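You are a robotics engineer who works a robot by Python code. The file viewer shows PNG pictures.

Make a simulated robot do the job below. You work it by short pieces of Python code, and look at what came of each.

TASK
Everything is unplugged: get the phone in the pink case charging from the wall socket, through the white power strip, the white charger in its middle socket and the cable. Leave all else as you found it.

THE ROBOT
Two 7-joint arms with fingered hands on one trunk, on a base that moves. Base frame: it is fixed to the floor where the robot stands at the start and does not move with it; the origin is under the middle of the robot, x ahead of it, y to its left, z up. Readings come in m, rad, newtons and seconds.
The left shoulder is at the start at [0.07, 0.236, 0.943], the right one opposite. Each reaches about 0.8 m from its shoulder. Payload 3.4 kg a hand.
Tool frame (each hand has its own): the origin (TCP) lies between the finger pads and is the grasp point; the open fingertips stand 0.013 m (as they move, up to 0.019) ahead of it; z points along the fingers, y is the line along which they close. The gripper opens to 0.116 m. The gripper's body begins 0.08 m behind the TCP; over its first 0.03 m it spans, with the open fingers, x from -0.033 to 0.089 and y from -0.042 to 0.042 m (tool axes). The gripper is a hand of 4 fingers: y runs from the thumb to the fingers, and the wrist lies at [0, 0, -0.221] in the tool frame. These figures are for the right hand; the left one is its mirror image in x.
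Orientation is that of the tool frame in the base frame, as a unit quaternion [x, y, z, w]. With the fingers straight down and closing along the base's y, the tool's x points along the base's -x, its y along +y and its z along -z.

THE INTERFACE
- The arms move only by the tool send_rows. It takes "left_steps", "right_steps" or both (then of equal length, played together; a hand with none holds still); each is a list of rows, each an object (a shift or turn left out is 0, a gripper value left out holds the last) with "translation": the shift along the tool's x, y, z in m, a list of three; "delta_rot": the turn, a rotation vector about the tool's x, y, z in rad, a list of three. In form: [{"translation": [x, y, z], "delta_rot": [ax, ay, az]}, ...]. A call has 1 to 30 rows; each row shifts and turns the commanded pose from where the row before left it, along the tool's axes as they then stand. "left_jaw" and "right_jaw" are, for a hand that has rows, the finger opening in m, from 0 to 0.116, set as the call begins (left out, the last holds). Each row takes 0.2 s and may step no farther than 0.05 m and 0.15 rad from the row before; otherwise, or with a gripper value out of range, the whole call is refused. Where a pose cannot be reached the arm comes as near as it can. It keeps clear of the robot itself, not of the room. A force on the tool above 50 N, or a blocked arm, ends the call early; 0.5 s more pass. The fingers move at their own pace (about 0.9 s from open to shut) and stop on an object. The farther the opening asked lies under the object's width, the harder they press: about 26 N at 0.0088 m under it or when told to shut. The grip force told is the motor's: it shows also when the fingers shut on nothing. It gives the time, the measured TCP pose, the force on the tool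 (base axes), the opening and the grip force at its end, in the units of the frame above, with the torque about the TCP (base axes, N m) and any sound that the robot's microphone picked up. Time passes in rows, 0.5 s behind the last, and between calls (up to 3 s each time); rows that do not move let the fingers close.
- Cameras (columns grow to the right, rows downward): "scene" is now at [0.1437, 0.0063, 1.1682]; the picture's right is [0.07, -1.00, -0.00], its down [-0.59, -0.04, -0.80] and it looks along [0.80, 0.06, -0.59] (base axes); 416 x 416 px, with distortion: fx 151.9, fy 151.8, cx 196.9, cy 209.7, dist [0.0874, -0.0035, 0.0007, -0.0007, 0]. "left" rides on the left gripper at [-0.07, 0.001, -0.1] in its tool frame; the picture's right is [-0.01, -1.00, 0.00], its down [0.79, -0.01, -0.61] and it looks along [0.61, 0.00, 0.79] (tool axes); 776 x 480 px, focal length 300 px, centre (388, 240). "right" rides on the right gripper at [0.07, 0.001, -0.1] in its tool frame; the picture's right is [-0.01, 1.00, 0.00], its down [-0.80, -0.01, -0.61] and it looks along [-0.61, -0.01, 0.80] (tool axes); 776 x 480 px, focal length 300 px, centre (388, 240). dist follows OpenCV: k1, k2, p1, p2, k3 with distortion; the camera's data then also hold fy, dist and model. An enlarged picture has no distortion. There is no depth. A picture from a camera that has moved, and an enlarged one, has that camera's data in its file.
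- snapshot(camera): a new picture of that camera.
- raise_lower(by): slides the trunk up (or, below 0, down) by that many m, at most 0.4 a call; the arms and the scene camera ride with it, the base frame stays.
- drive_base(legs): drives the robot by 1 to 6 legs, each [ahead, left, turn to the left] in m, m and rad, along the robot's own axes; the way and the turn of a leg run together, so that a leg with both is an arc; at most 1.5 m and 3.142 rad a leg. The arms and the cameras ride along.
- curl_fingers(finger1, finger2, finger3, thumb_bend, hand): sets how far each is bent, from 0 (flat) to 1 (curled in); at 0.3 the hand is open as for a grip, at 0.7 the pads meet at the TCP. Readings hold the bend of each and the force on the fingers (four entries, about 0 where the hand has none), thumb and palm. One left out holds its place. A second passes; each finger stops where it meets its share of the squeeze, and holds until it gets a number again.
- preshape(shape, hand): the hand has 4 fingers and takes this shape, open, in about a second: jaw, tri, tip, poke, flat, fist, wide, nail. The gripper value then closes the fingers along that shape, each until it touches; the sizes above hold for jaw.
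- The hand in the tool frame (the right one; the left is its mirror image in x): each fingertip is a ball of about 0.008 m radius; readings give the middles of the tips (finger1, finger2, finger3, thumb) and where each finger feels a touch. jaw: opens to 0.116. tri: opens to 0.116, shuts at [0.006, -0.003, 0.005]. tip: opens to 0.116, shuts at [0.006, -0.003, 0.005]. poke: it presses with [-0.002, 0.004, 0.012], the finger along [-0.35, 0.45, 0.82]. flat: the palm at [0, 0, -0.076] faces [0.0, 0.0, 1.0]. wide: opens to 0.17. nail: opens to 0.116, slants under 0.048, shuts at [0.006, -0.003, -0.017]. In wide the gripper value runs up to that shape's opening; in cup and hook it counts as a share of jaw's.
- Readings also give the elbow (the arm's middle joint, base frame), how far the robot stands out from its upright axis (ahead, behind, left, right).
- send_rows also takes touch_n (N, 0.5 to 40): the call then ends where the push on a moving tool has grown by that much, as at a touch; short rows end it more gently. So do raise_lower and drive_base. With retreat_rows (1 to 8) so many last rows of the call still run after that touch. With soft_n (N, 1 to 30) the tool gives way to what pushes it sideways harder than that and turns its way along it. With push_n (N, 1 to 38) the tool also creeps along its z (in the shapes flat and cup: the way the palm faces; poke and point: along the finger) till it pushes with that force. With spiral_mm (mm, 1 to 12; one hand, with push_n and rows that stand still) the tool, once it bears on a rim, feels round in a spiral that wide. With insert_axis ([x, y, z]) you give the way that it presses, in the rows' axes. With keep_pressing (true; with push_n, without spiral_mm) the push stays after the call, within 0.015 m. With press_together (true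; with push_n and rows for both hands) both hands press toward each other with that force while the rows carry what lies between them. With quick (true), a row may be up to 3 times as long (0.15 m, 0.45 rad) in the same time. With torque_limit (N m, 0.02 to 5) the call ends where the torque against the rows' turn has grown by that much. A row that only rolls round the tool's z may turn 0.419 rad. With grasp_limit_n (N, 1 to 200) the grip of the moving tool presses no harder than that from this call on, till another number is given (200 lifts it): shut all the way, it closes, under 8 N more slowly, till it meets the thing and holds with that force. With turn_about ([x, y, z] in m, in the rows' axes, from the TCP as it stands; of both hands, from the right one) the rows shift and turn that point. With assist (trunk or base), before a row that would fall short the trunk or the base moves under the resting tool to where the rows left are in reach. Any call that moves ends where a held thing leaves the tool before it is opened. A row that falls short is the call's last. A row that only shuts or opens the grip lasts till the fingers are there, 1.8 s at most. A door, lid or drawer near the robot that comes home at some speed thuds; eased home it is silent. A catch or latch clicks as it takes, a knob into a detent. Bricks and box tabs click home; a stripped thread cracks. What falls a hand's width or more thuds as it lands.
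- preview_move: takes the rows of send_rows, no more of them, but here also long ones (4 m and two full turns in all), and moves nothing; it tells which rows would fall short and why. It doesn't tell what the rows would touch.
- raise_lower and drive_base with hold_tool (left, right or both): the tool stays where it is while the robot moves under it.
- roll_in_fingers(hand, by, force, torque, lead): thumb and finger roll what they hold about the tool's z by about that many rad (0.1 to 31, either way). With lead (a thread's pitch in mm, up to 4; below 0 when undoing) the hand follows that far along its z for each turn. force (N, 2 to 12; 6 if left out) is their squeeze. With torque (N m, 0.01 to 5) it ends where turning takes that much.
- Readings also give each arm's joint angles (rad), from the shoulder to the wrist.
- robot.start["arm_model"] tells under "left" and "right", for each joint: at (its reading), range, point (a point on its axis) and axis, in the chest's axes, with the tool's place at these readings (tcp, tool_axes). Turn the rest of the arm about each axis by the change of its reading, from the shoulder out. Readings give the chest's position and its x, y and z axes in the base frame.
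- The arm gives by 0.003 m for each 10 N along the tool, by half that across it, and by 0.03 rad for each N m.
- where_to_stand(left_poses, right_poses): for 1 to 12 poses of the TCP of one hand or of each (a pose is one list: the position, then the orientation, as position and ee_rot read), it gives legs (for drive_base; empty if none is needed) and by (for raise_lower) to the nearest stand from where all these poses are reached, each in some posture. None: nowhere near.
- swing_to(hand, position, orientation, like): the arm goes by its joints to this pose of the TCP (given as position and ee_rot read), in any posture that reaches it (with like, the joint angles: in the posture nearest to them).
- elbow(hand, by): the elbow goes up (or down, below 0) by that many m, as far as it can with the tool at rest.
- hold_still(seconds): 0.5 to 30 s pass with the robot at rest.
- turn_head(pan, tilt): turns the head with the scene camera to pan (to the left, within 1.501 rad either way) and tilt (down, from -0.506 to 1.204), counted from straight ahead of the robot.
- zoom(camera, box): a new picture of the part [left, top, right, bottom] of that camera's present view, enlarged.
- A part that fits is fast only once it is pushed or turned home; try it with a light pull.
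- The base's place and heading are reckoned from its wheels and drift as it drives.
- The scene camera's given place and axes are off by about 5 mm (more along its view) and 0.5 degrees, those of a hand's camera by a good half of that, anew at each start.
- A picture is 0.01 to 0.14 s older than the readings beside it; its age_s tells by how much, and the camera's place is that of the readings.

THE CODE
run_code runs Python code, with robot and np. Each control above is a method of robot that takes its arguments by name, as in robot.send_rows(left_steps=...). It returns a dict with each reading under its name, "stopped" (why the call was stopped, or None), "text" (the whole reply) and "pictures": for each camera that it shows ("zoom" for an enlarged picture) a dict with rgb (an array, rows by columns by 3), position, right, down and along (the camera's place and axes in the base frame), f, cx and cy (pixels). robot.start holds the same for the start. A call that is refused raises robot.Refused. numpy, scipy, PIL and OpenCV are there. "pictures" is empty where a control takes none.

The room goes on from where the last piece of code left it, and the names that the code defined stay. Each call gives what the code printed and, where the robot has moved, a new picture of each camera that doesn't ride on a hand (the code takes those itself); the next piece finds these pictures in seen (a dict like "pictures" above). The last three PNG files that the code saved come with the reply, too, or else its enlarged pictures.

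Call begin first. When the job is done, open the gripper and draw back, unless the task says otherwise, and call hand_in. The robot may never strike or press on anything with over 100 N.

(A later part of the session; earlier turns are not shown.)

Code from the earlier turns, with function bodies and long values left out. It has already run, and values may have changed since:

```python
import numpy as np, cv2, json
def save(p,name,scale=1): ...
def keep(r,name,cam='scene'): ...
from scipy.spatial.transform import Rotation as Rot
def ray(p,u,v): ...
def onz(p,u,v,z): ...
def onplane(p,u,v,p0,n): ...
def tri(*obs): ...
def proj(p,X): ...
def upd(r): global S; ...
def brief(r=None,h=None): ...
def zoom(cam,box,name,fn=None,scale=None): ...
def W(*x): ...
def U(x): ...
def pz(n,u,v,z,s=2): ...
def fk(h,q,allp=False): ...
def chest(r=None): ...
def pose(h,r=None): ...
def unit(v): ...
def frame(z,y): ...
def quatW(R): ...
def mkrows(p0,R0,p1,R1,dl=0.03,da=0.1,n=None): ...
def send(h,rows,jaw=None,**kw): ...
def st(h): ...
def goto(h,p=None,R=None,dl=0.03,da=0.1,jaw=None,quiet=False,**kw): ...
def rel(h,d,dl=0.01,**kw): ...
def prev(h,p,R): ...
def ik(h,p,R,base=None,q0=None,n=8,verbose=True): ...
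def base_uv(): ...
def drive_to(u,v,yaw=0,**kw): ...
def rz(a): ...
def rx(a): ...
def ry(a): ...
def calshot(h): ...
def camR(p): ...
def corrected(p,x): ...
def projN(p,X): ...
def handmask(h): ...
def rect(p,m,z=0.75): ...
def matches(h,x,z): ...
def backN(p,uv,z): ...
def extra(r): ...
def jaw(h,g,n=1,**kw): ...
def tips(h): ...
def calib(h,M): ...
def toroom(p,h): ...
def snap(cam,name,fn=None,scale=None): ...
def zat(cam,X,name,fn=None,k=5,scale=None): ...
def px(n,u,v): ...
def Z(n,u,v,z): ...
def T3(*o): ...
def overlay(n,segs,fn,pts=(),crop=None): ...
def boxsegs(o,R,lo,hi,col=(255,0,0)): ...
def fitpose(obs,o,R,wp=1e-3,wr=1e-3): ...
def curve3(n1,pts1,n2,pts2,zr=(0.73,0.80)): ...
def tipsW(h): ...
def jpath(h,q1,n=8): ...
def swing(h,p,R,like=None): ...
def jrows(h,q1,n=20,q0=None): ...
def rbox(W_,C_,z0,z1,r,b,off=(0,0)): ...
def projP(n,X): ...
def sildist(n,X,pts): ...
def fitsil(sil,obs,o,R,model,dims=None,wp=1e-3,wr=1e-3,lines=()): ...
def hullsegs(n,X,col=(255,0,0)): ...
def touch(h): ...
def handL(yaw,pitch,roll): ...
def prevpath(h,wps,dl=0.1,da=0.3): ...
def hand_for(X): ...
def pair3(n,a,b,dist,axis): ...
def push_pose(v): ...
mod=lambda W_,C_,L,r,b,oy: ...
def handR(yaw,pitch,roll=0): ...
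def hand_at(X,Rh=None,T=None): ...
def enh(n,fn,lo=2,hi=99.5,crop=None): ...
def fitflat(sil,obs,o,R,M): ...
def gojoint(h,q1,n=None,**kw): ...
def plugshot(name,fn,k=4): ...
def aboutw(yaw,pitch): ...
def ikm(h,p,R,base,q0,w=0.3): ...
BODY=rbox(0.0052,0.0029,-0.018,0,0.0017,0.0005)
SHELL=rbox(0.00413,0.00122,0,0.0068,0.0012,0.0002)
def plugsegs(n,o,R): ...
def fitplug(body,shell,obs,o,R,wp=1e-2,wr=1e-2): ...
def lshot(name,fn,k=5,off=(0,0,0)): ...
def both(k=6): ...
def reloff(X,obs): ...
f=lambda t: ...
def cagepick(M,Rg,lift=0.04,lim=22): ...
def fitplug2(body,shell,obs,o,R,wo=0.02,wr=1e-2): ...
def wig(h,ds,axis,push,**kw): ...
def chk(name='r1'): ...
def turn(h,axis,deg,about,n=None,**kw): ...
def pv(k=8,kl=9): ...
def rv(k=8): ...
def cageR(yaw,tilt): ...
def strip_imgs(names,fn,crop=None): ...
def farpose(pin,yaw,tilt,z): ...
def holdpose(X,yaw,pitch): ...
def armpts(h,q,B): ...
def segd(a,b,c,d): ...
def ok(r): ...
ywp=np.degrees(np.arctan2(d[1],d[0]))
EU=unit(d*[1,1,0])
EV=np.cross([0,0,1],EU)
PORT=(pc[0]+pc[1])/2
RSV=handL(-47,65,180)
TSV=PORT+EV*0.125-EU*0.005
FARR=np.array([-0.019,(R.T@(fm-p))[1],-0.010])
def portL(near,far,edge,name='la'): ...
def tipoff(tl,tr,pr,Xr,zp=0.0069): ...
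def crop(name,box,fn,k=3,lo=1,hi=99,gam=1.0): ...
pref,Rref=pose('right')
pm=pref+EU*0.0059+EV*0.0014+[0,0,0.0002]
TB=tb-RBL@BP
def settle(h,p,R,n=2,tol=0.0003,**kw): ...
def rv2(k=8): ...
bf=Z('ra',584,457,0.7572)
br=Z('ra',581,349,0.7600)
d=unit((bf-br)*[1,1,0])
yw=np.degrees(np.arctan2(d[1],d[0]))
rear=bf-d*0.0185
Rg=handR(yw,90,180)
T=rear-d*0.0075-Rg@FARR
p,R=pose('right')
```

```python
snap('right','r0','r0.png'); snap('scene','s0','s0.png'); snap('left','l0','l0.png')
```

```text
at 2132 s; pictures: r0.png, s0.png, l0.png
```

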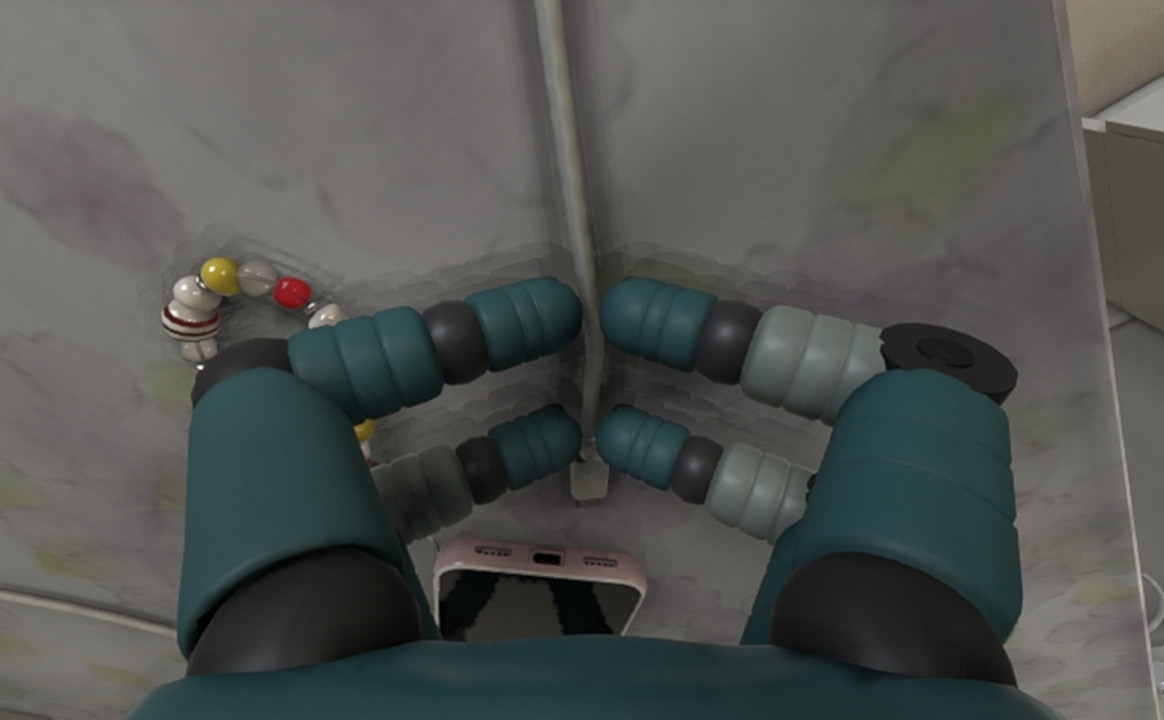

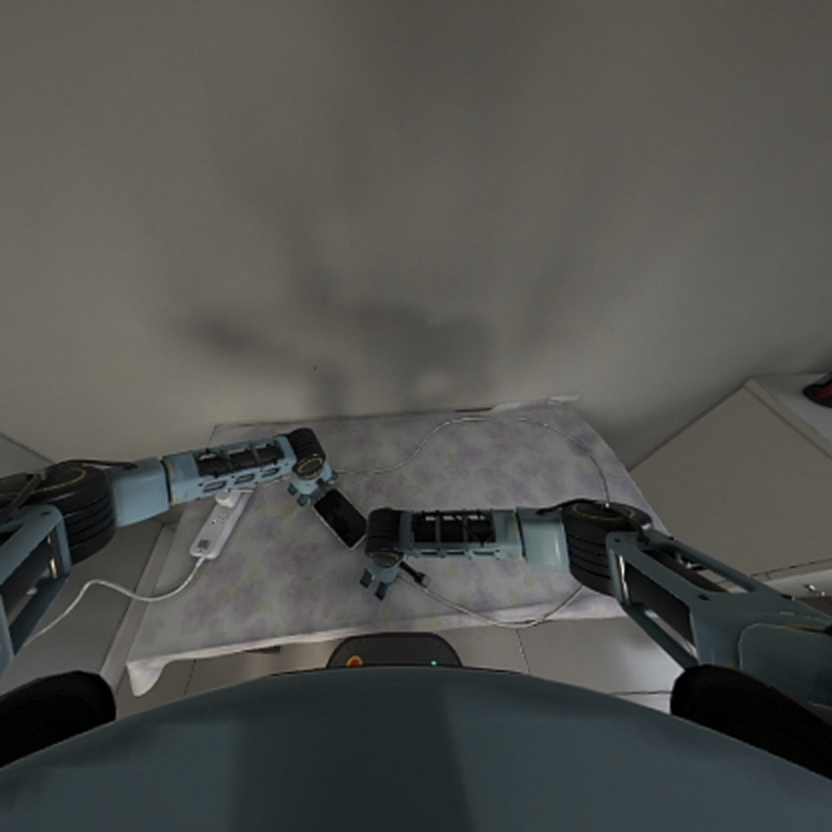

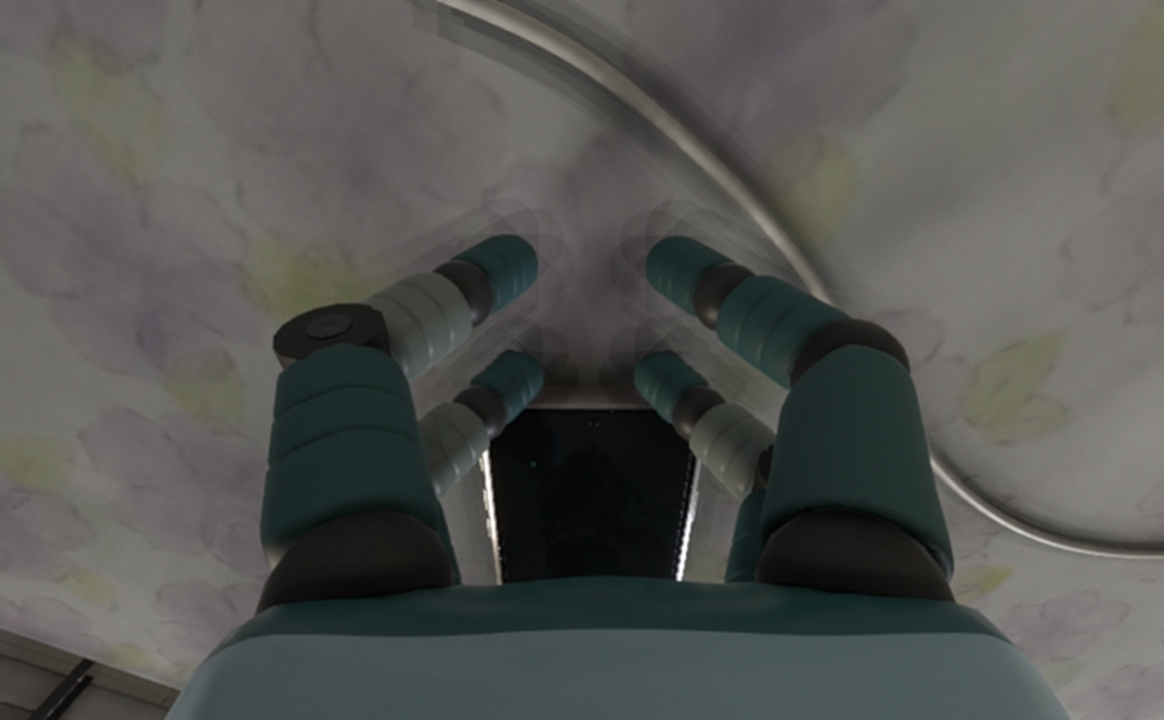

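```python
r=jaw('right',0.0,3,push_n=2,grasp_limit_n=5); st('right'); touch('right'); rv()
```

```text
right p [ 0.782  -0.1937  0.7416] z [-0.002 -0.004 -1.   ] y [-0.801  0.599 -0.   ] F [0.6 0.3 1.1] T [ 0.01 -0.04  0.01] gap 0.0 gf 2.5 ff [0.1, 0.7, 0.2, 0.0, 0.0, 0.0] j [0.723, 0.23, -1.693, 1.541, 0.721, -1.297, -1.054]
['right_touch: [-, [-0.0214, 0.0005, -0.0144], [-0.0222, -0.0024, -0.0139], -]']
at 2133 s; pictures: scene, ra.png
```

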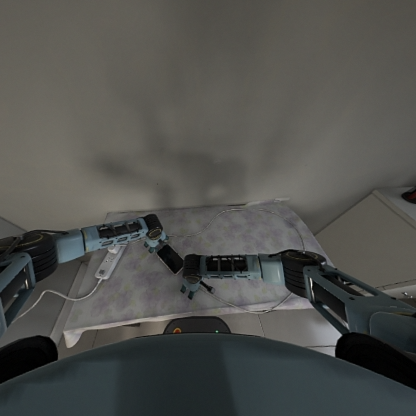

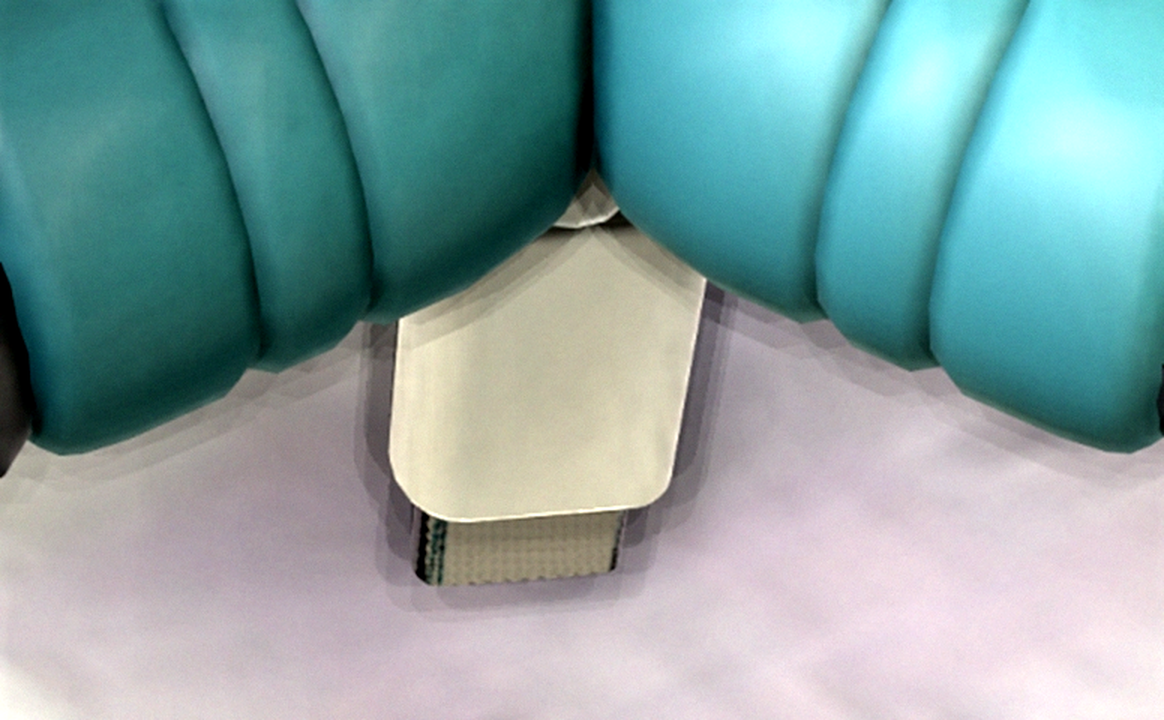

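```python
r=jaw('right',0.0,3,push_n=2,grasp_limit_n=12); st('right'); touch('right')
r=jaw('right',0.0,3,push_n=2,grasp_limit_n=24); st('right'); touch('right'); rv(); snap('right','r0','r0.png')
```

```text
right p [ 0.7821 -0.1938  0.7416] z [-0.002 -0.004 -1.   ] y [-0.801  0.599 -0.   ] F [0.6 0.8 0.9] T [-0.01 -0.02  0.02] gap 0.0 gf 4.9 ff [0.0, 0.8, 0.3, 0.0, 0.0, 0.0] j [0.723, 0.23, -1.693, 1.541, 0.721, -1.297, -1.054]
['right_touch: [-, [-0.0221, 0.0007, -0.0146], [-0.0218, -0.0019, -0.0141], -]']
right p [ 0.7822 -0.194   0.7416] z [-0.001 -0.003 -1.   ] y [-0.801  0.599 -0.001] F [-0.4  1.5  1.9] T [0.02 0.   0.01] gap 0.0 gf 4.8 ff [0.0, 0.8, 0.5, 0.1, 0.1, 0.1] j [0.723, 0.23, -1.693, 1.541, 0.721, -1.297, -1.054]
['right_touch: [-, [-0.0222, 0.0004, -0.0136], [-0.0214, -0.0024, -0.0144], -]']
at 2135 s; pictures: scene, ra.png, r0.png
```

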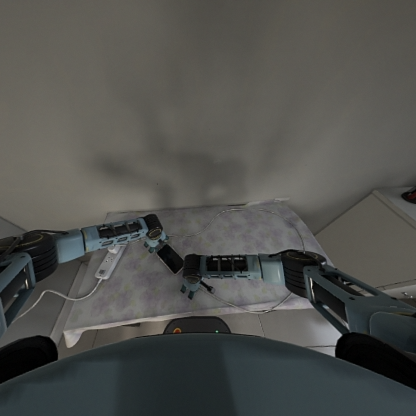

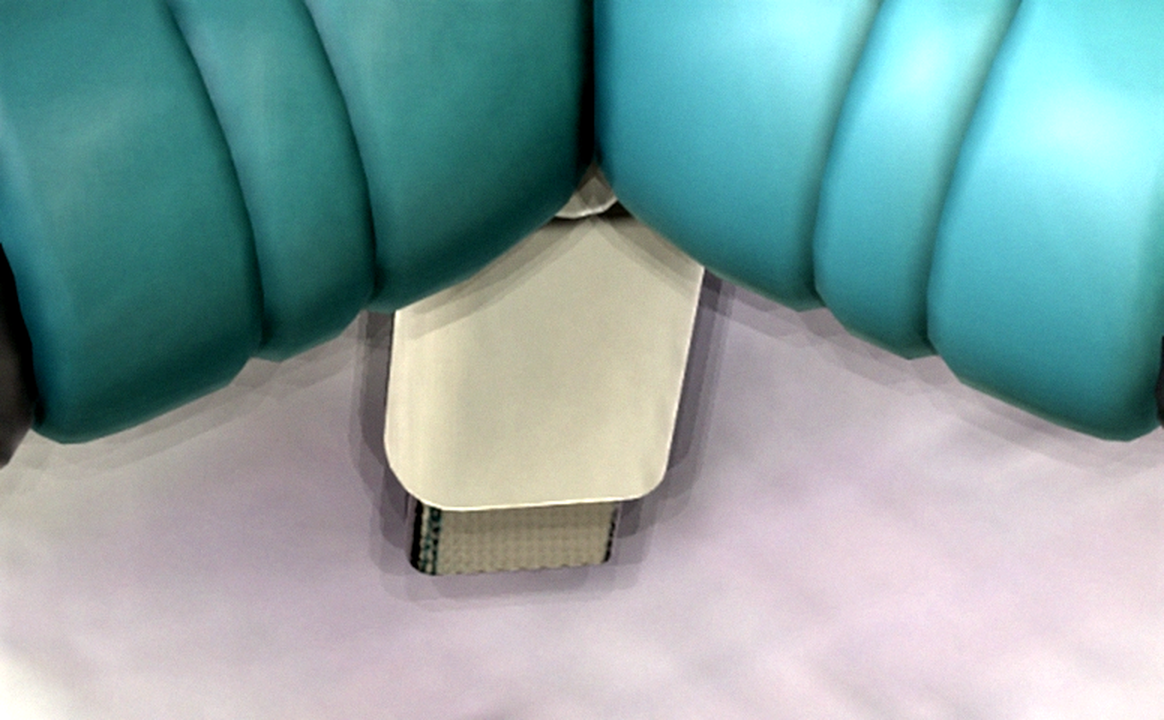

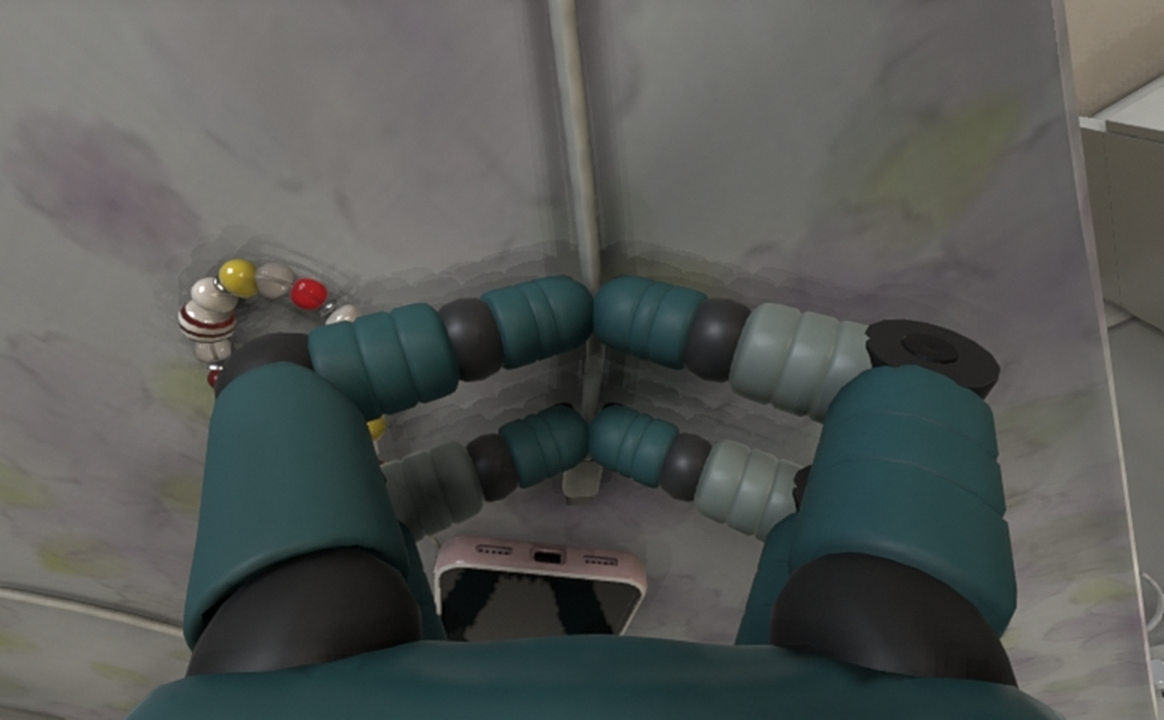

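```python
r=rel('right',[0,0,0.005],dl=0.0015); touch('right'); rv(); snap('right','r0','r0.png')
```

```text
right p [ 0.7827 -0.1948  0.7471] z [-0.002 -0.004 -1.   ] y [-0.801  0.599 -0.   ] F [ 0.2 -1.   0. ] T [ 0.01 -0.03  0.03] gap 0.0 gf 4.9 ff [0.0, 0.7, 0.3, 0.0, 0.0, 0.0] j [0.728, 0.234, -1.689, 1.555, 0.724, -1.309, -1.051]
['right_touch: [-, [-0.0217, 0.0005, -0.0146], [-0.0212, -0.0013, -0.0133], -]']
at 2136 s; pictures: scene, ra.png, r0.png
```

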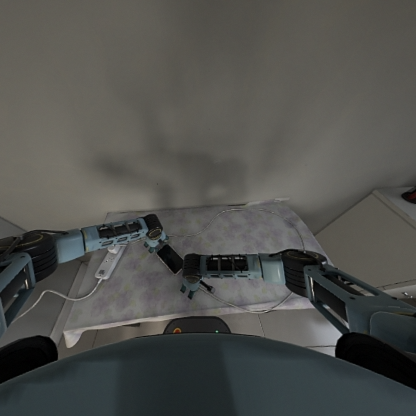

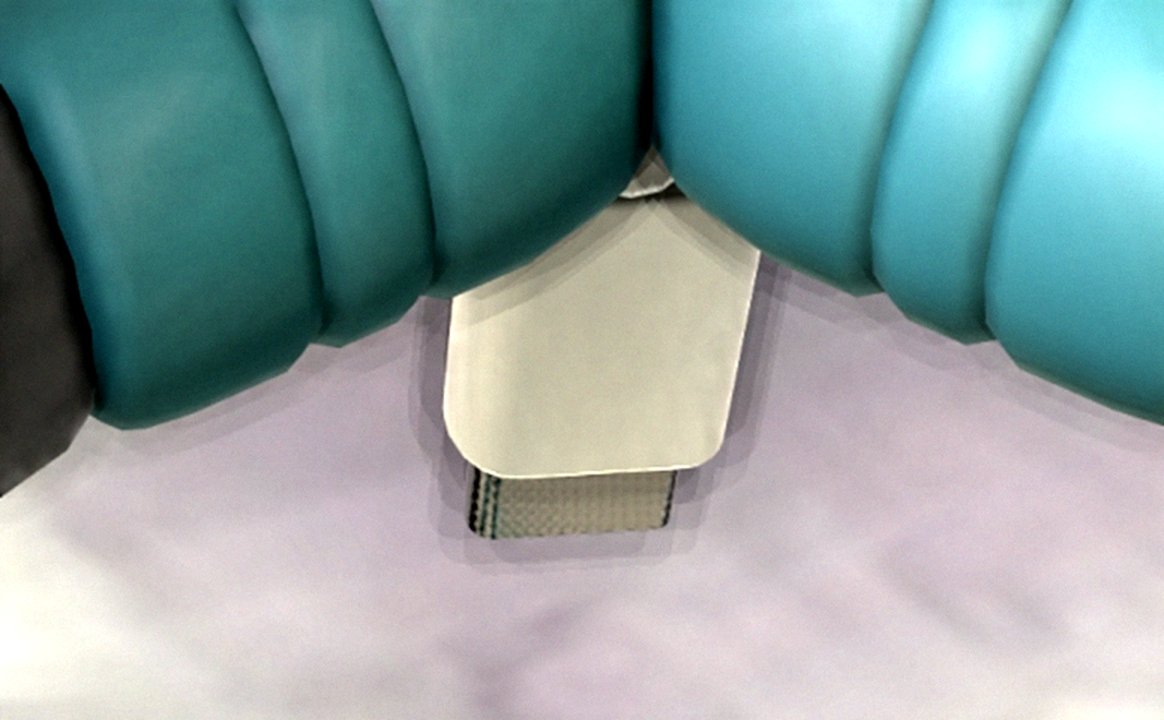

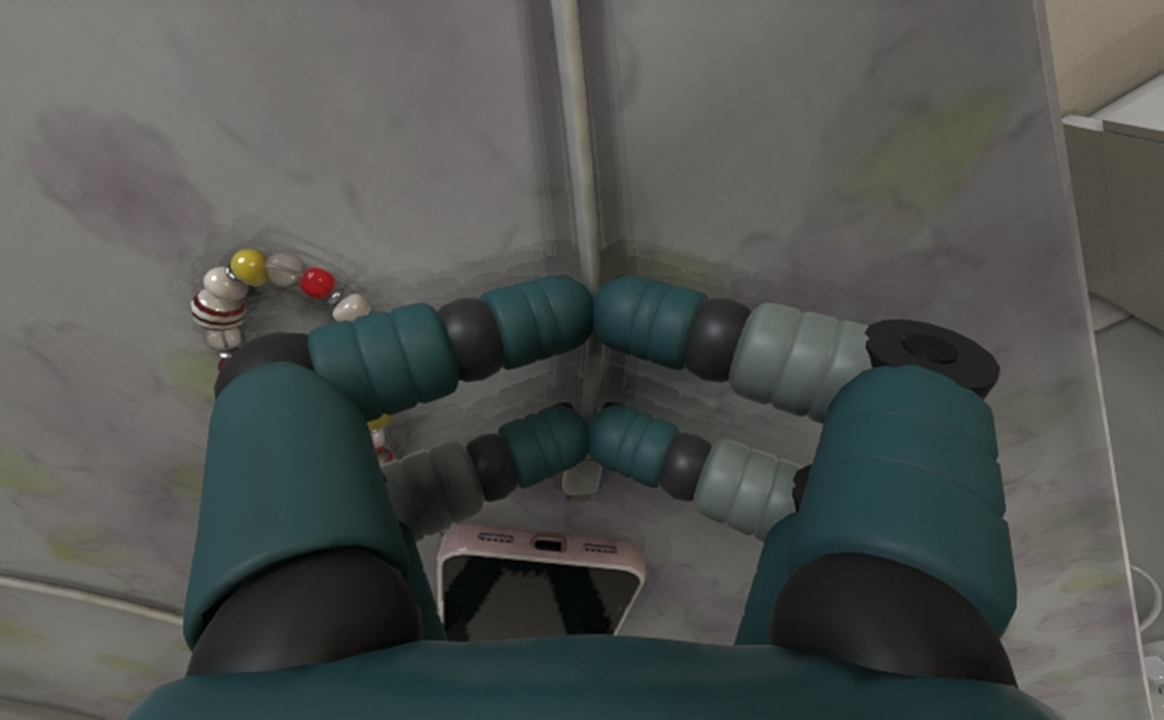

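```python
print(TB,TSV); 
pl,Rl=pose('left')
r=goto('left',pl+EU*0.004,Rl,dl=0.004,quiet=True)
r=goto('left',pl+EU*0.006+[0,0,0.04],Rl,dl=0.015,quiet=True); print(ok(r))
if ok(r): r=goto('left',[0.90,0.02,0.90],handL(90,88,0),dl=0.03,da=0.12,quiet=True); print(ok(r))
if ok(r): r=goto('left',[0.80,-0.02,0.84],handL(-47,80,180),dl=0.03,da=0.12); print(ok(r))
st('right')
```

```text
[ 0.9703 -0.0166  0.7677] [ 0.7522 -0.0488  0.795 ]
True
True
left p [ 0.7991 -0.0206  0.8419] z [ 0.114 -0.125 -0.986] y [-0.733 -0.68   0.002] F [-1.   0.   0.1] T [-0.   -0.03 -0.01] gap 0.0285 gf 0.0 ff [0.0, 0.2, 0.1, 0.0, 0.0, 0.0] j [0.641, 1.148, -1.449, 2.272, 0.712, -1.124, -1.103]
   err [-0.0009 -0.0006  0.0019] [ 0.002  0.004 -0.002]
True
right p [ 0.7825 -0.1948  0.7471] z [-0.002 -0.004 -1.   ] y [-0.801  0.599 -0.   ] F [-0.8 -0.3  0.4] T [0.01 0.   0.03] gap 0.0 gf 5.0 ff [0.0, 0.7, 0.3, 0.0, 0.0, 0.0] j [0.728, 0.234, -1.689, 1.552, 0.726, -1.307, -1.052]
at 2141 s; pictures: scene
```

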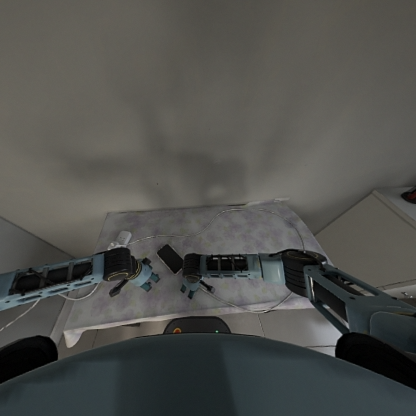

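```python
r=goto('left',[0.785,-0.035,0.83],RSV,dl=0.02,quiet=True); print(ok(r))
if ok(r): r=goto('left',[0.738,-0.063,0.783],RSV,dl=0.015); print(ok(r))
TIPR=np.array([-0.049,0,-0.009])
p,R=pose('right'); print('tip',p+R@TIPR,'pm tip',pm+Rref@np.array([-0.0365,0,-0.009]))
pv(7,7)
```

```text
True
left p [ 0.7387 -0.0648  0.7836] z [ 0.289 -0.31  -0.906] y [-0.733 -0.681 -0.001] F [ 0.6  0.3 -0.1] T [-0.01  0.01  0.  ] gap 0.0285 gf 0.1 ff [0.1, 0.0, 0.0, 0.1, 0.0, 0.1] j [0.333, 1.1, -1.56, 2.217, 0.026, -0.817, -0.747]
   err [ 0.0007 -0.0018  0.0006] [-0.    -0.002 -0.002]
True
tip [ 0.8119 -0.1555  0.7559] pm tip [ 0.8402 -0.1397  0.7592]
at 2144 s; pictures: scene, la.png, ra.png
```

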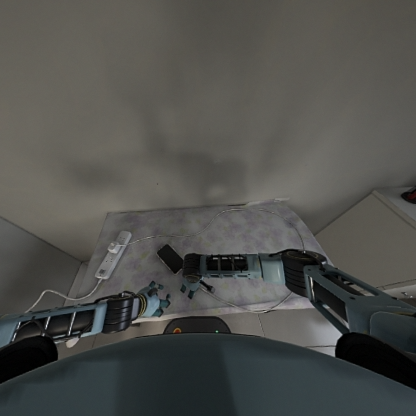

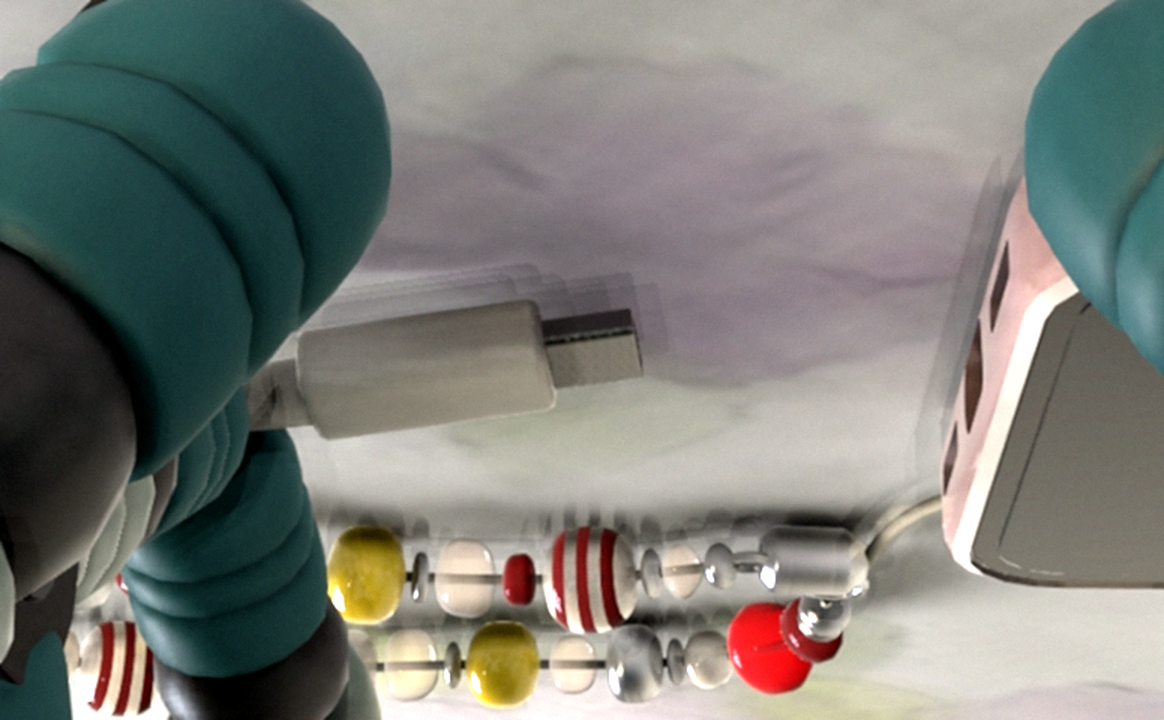

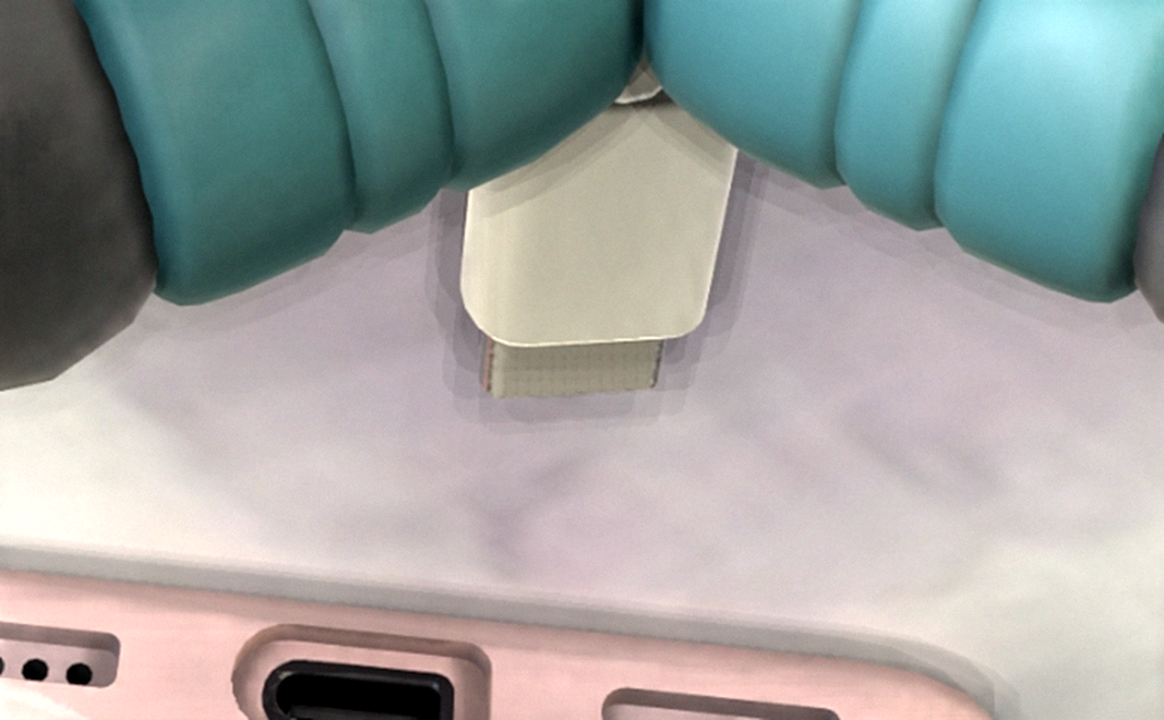

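```python
print(BODY.min(0),BODY.max(0),SHELL.min(0),SHELL.max(0))
body={'la':[(320,329),(400,317),(500,303),(340,437),(440,423),(535,410),(298,370)],
      'ra':[(467,210),(463,270),(733,170),(712,295),(540,346),(660,340),(476,327)]}
shell={'la':[(560,317),(620,311),(570,387),(630,379),(638,350)],
       'ra':[(485,370),(661,360),(520,397),(630,389)]}
p,R=pose('right')
tip=T3(('la',636,343),('ra',655,386)); print(tip)
```

```text
[-0.0052 -0.0029 -0.018 ] [0.0052 0.0029 0.    ] [-0.0041 -0.0012  0.    ] [0.0041 0.0012 0.0068]
(array([ 0.8134, -0.1491,  0.7553]), [0.0008, 0.0008])
at 2144 s; pictures: none, as the robot has not moved
```

```python
def plugR(yaw,pitch,roll=0):
    # z along insertion; x to the left; y up
    z=rz(yaw)@ry(pitch)@np.array([1.,0,0]); x=rz(yaw)@np.array([0,1.,0]); y=np.cross(z,x)
    return np.stack([x,y,z],1)@rz(roll)
def att(Rp):
    z=Rp[:,2]; yaw=np.degrees(np.arctan2(z[1],z[0])); pitch=-np.degrees(np.arcsin(z[2])); roll=np.degrees(np.arcsin(Rp[2,0]))
    return round(yaw,1),round(pitch,1),round(roll,1)
R0=plugR(46,8,-6); o0=np.array([0.8155,-0.152,0.7545])-R0[:,2]*0.0068
o,Rp=fitplug2(body,shell,[],o0,R0)
print('yaw,pitch(down),roll(left up)',att(Rp)); tip=o+Rp[:,2]*0.0068; print('tip',tip,'in tool',R.T@(tip-p),'rear in tool',R.T@(o-Rp[:,2]*0.018-p))
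```

```text
res [-3.6 -2.1 -1.2 -2.1 -3.1 -3.8  1.1  1.7  1.8  0.3  2.7  1.1 -0.9 -2.6
  1.2 -0.6  1.6  1.4  1.1 -3.  -4.8  3.  -1.1] off {'la': [27.0, 2.0], 'ra': [-34.0, 4.0]}
sd deg [0.4 0.5 0.8]
yaw,pitch(down),roll(left up) (np.float64(49.0), np.float64(5.8), np.float64(-5.0))
tip [ 0.8136 -0.152   0.7549] in tool [-0.0528  0.0007 -0.008 ] rear in tool [-0.0282  0.0025 -0.0104]
at 2144 s; pictures: none, as the robot has not moved
```

```python
TIPR=np.array([-0.0528,0.0007,-0.008])
MOUTH=np.array([0.8402,-0.1397,0.7585])
Rg=handR(47,87,180); print((Rg@np.array([-1,0,0])).round(3))
pt=MOUTH-EU*0.009-Rg@TIPR; print(pt)
r=goto('right',pt,Rg,dl=0.003,da=0.02); touch('right'); pv(8,8)
```

```text
[0.681 0.73  0.052]
[ 0.7984 -0.1846  0.7477]
right p [ 0.7983 -0.183   0.7487] z [ 0.036  0.034 -0.999] y [-0.731  0.682 -0.003] F [ 0.1 -0.3  0.3] T [ 0.    0.   -0.01] gap 0.0 gf 4.8 ff [0.0, 0.7, 0.3, 0.0, 0.0, 0.1] j [0.714, 0.223, -1.656, 1.527, 0.686, -1.272, -0.965]
   err [-0.0002  0.0015  0.001 ] [-0.005 -0.    -0.   ]
['right_touch: [-, [-0.0221, 0.0006, -0.0134], [-0.0222, -0.0024, -0.014], -]']
at 2146 s; pictures: scene, la.png, ra.png
```

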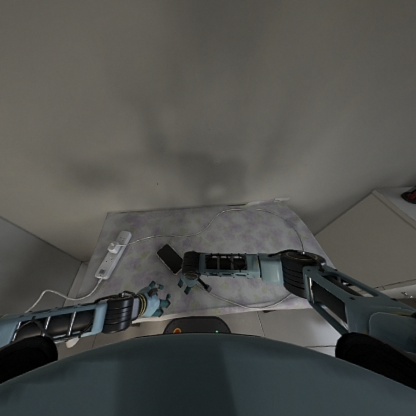

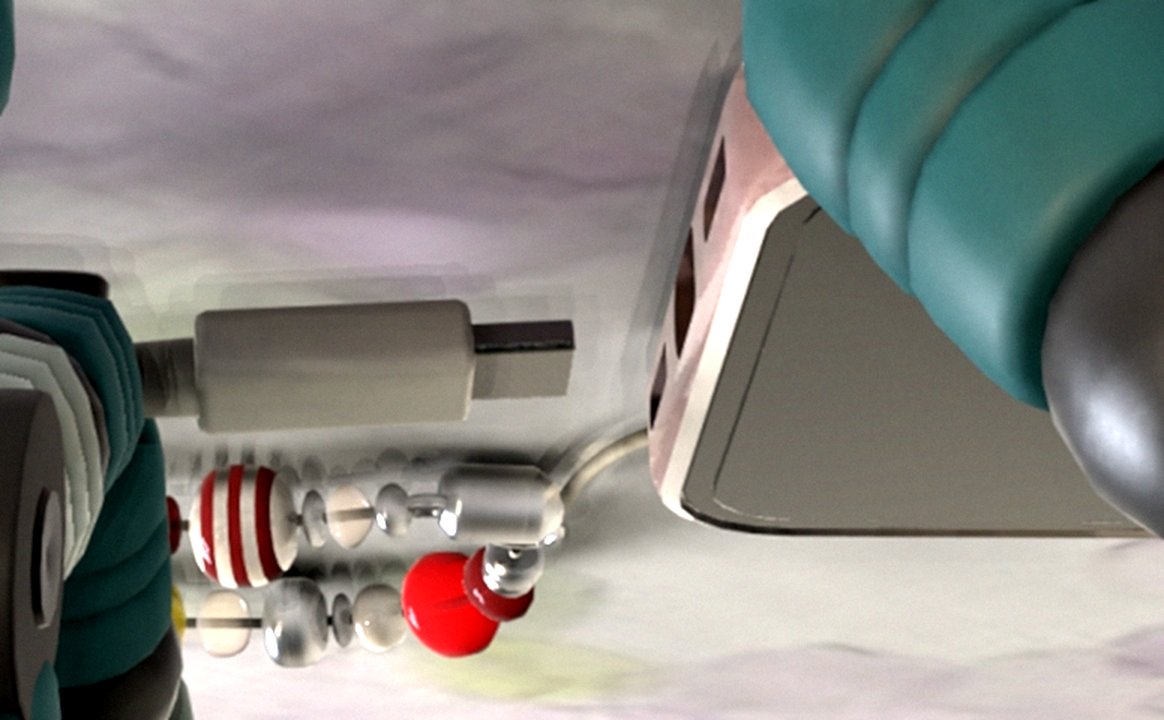

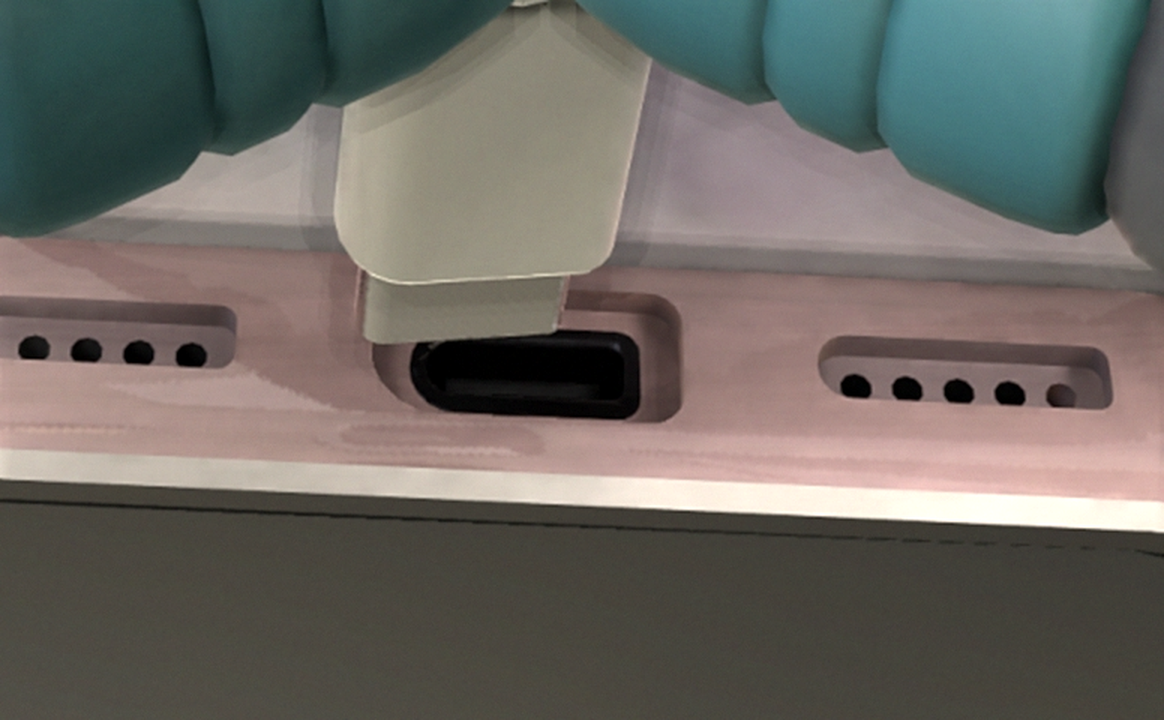

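```python
p,R=pose('right'); X=p+R@TIPR
d=reloff(X,[('la',114,-65),('ra',67,37)]); print('EU,EV,EZ',d@EU*1000,d@EV*1000,d[2]*1000)
body={'la':[(220,310),(330,305),(445,299),(225,431),(330,426),(450,421),(196,370),(474,360)],
      'ra':[(343,120),(336,200),(648,75),(617,230),(420,283),(570,274),(352,258)]}
shell={'la':[(490,323),(560,320),(490,399),(560,396),(574,350)],
       'ra':[(359,300),(569,300),(390,342),(540,333)]}
R0=plugR(43,3,-5); o0=X-R0[:,2]*0.0068
o,Rp=fitplug2(body,shell,[],o0,R0)
print('yaw,pitch(down),roll(left up)',att(Rp)); tip=o+Rp[:,2]*0.0068; print('tip',tip,'in tool',R.T@(tip-p),'rear in tool',R.T@(o-Rp[:,2]*0.018-p))
```

```text
d mm [ 3.29  7.62 -3.35] res [ 0.8  1.2  0.3 -0.8]
EU,EV,EZ 7.604975758971707 3.338761995959045 -3.3471179770906665
res [-4.  -2.9 -1.  -2.2 -3.4 -4.1  2.6  2.  -0.   2.6  0.9 -1.4  2.  -1.6
 -4.1  0.8  1.3  2.2  1.8  0.7 -0.1 -0.4  2.6 -1. ] off {'la': [31.0, 5.0], 'ra': [-147.0, 1.0]}
sd deg [0.3 0.5 0.7]
yaw,pitch(down),roll(left up) (np.float64(43.8), np.float64(2.1), np.float64(-4.3))
tip [ 0.8321 -0.1444  0.7592] in tool [-0.0517  0.0016 -0.0079] rear in tool [-0.0271  0.003  -0.0101]
at 2146 s; pictures: none, as the robot has not moved
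```

```python
o,Rp=fitplug2(body,shell,[],o0,R0,wo=0.3)
print('yaw,pitch(down),roll(left up)',att(Rp)); tip=o+Rp[:,2]*0.0068; print('tip',tip,'in tool',R.T@(tip-p),'rear in tool',R.T@(o-Rp[:,2]*0.018-p))
print(projP('ra',p+R@np.array([-0.026,0,-0.0144])))
```

```text
res [-4.2 -2.7 -0.3 -1.5 -3.  -4.   6.8  2.3  2.8  4.1  0.8  0.6  0.1 -2.7
 -4.1  1.   1.8  1.8  1.4  4.4  0.3  2.2  3.1  0.8] off {'la': [2.0, -8.0], 'ra': [-4.0, 1.0]}
sd deg [0.3 0.3 0.6]
yaw,pitch(down),roll(left up) (np.float64(41.9), np.float64(2.6), np.float64(-5.9))
tip [ 0.8373 -0.1472  0.7581] in tool [-0.0533 -0.0041 -0.0068] rear in tool [-0.0287 -0.0019 -0.0091]
[577.9173   8.0488]
at 2146 s; pictures: none, as the robot has not moved
```

```python
TIPR=np.array([-0.0528,-0.003,-0.008])
p,R=pose('right'); tip=p+R@TIPR
tipt=tip+EU*0.004+EV*0.0033+np.array([0,0,-0.003])
Rg=Rot.from_rotvec(EU*np.radians(5)).as_matrix()@rz(0.5)@R
pt=tipt-Rg@TIPR
r=goto('right',pt,Rg,dl=0.002,da=0.02); 
settle('right',pt,Rg); touch('right'); pv(9,9)
```

```text
right p [ 0.7969 -0.179   0.7446] z [-0.026  0.1   -0.995] y [-0.735  0.673  0.087] F [-0.1  0.9  0.1] T [ 0.02  0.01 -0.03] gap 0.0 gf 5.0 ff [0.0, 0.6, 0.3, 0.1, 0.0, 0.1] j [0.705, 0.237, -1.621, 1.499, 0.77, -1.21, -1.049]
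   err [-0.0018 -0.0015 -0.001 ] [0.002 0.003 0.   ]
right p [ 0.8002 -0.1779  0.7456] z [-0.017  0.096 -0.995] y [-0.734  0.675  0.077] F [ 0.2  0.4 -0.9] T [-0.    0.01  0.  ] gap 0.0 gf 4.9 ff [0.0, 0.7, 0.4, 0.0, 0.0, 0.0] j [0.707, 0.236, -1.623, 1.499, 0.761, -1.211, -1.044]
TCP - mouth pose (EU,EV,EZ) mm -19.72 -4.1 -1.8
['right_touch: [-, [-0.0221, 0.0013, -0.0141], [-0.0223, -0.0018, -0.014], -]']
at 2149 s; pictures: scene, la.png, ra.png
```

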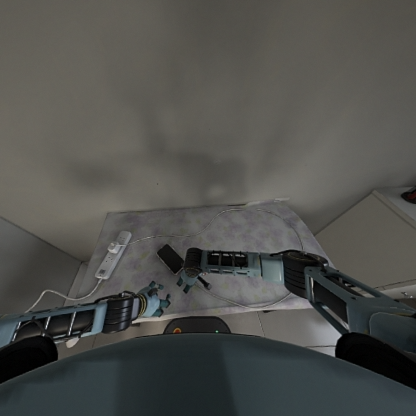

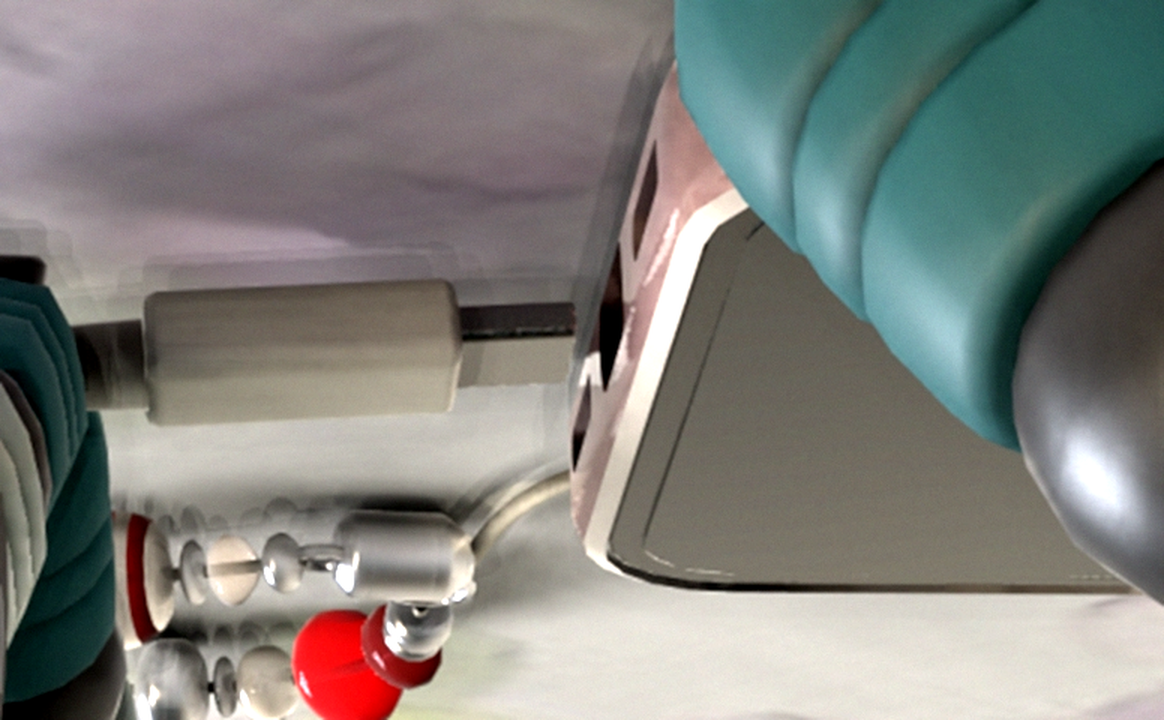

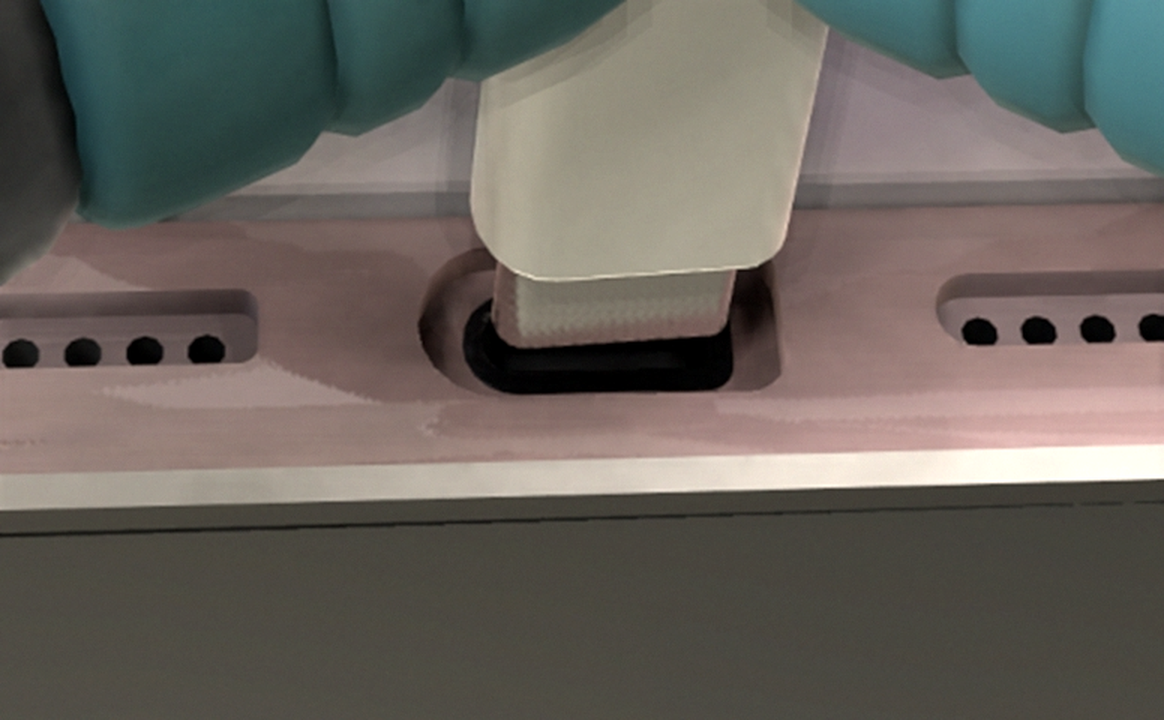

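```python
p,R=pose('right'); X=p+R@TIPR
d=reloff(X,[('la',39,-25),('ra',-11,1)]); print('EU,EV,EZ',d@EU*1000,d@EV*1000,d[2]*1000)
for nm in ['la','ra']:
    print(nm,[ (projP(nm,X+1e-3*e)-projP(nm,X)).round(1) for e in (EU,EV,np.array([0,0,1.]))])
body={'la':[(170,291),(300,285),(435,279),(170,424),(300,418),(435,412),(145,360),(462,350)],
      'ra':[(481,90),(471,195),(825,45),(790,225),(550,279),(730,269),(490,250)]}
shell={'la':[(480,305),(560,302),(480,386),(560,384),(575,330)],
       'ra':[(494,290),(733,290),(530,348),(700,337)]}
R0=plugR(43,3,0); o0=X-R0[:,2]*0.0068
o,Rp=fitplug2(body,shell,[],o0,R0,wo=0.3)
print('yaw,pitch(down),roll(left up)',att(Rp))
```

```text
d mm [ 1.91  1.61 -1.56] res [ 1.   1.5  0.2 -1. ]
EU,EV,EZ 2.4908253101444373 -0.12212456672308679 -1.5647688056386013
la [array([16.5,  0.1]), array([ 1.5, -5.9]), array([ 0.6, 15.6])]
ra [array([-1.7, 15.8]), array([28.3, -0.8]), array([ 1.9, 25.4])]
res [-5.  -2.9 -0.9 -0.4 -2.3 -4.1  6.1  1.9  2.7  5.4  0.2  3.7 -1.8 -4.
 -6.1  2.2  2.8  1.3  2.5  3.5  2.9  1.8  5.3  2.2] off {'la': [13.0, 1.0], 'ra': [-3.0, -4.0]}
sd deg [0.3 0.3 0.5]
yaw,pitch(down),roll(left up) (np.float64(42.0), np.float64(2.5), np.float64(-1.6))
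at 2149 s; pictures: none, as the robot has not moved
```

```python
p1,R1=pose('right'); pmouth=p1+EU*0.0043+EV*(-0.0002)+np.array([0,0,-0.0014]); pm=pmouth.copy(); Rref=R1.copy()
r=rel('right',np.array([0,0,-0.0014]),dl=0.0007); r=send('right',[{}]*2)
e=pose('right')[0]-pm; print(e@EU*1000,e@EV*1000,e[2]*1000); pv(9,9)
```

```text
right p [ 0.8    -0.1779  0.7458] z [-0.017  0.096 -0.995] y [-0.734  0.675  0.077] F [ 1.  -0.3  0.3] T [-0.   -0.04  0.  ] gap 0.0 gf 4.5 ff [0.0, 0.7, 0.2, 0.1, 0.0, 0.0] j [0.705, 0.236, -1.623, 1.496, 0.761, -1.208, -1.045]
-5.031883397095827 0.538151878680791 1.2999999999999678
at 2150 s; pictures: scene, la.png, ra.png
```

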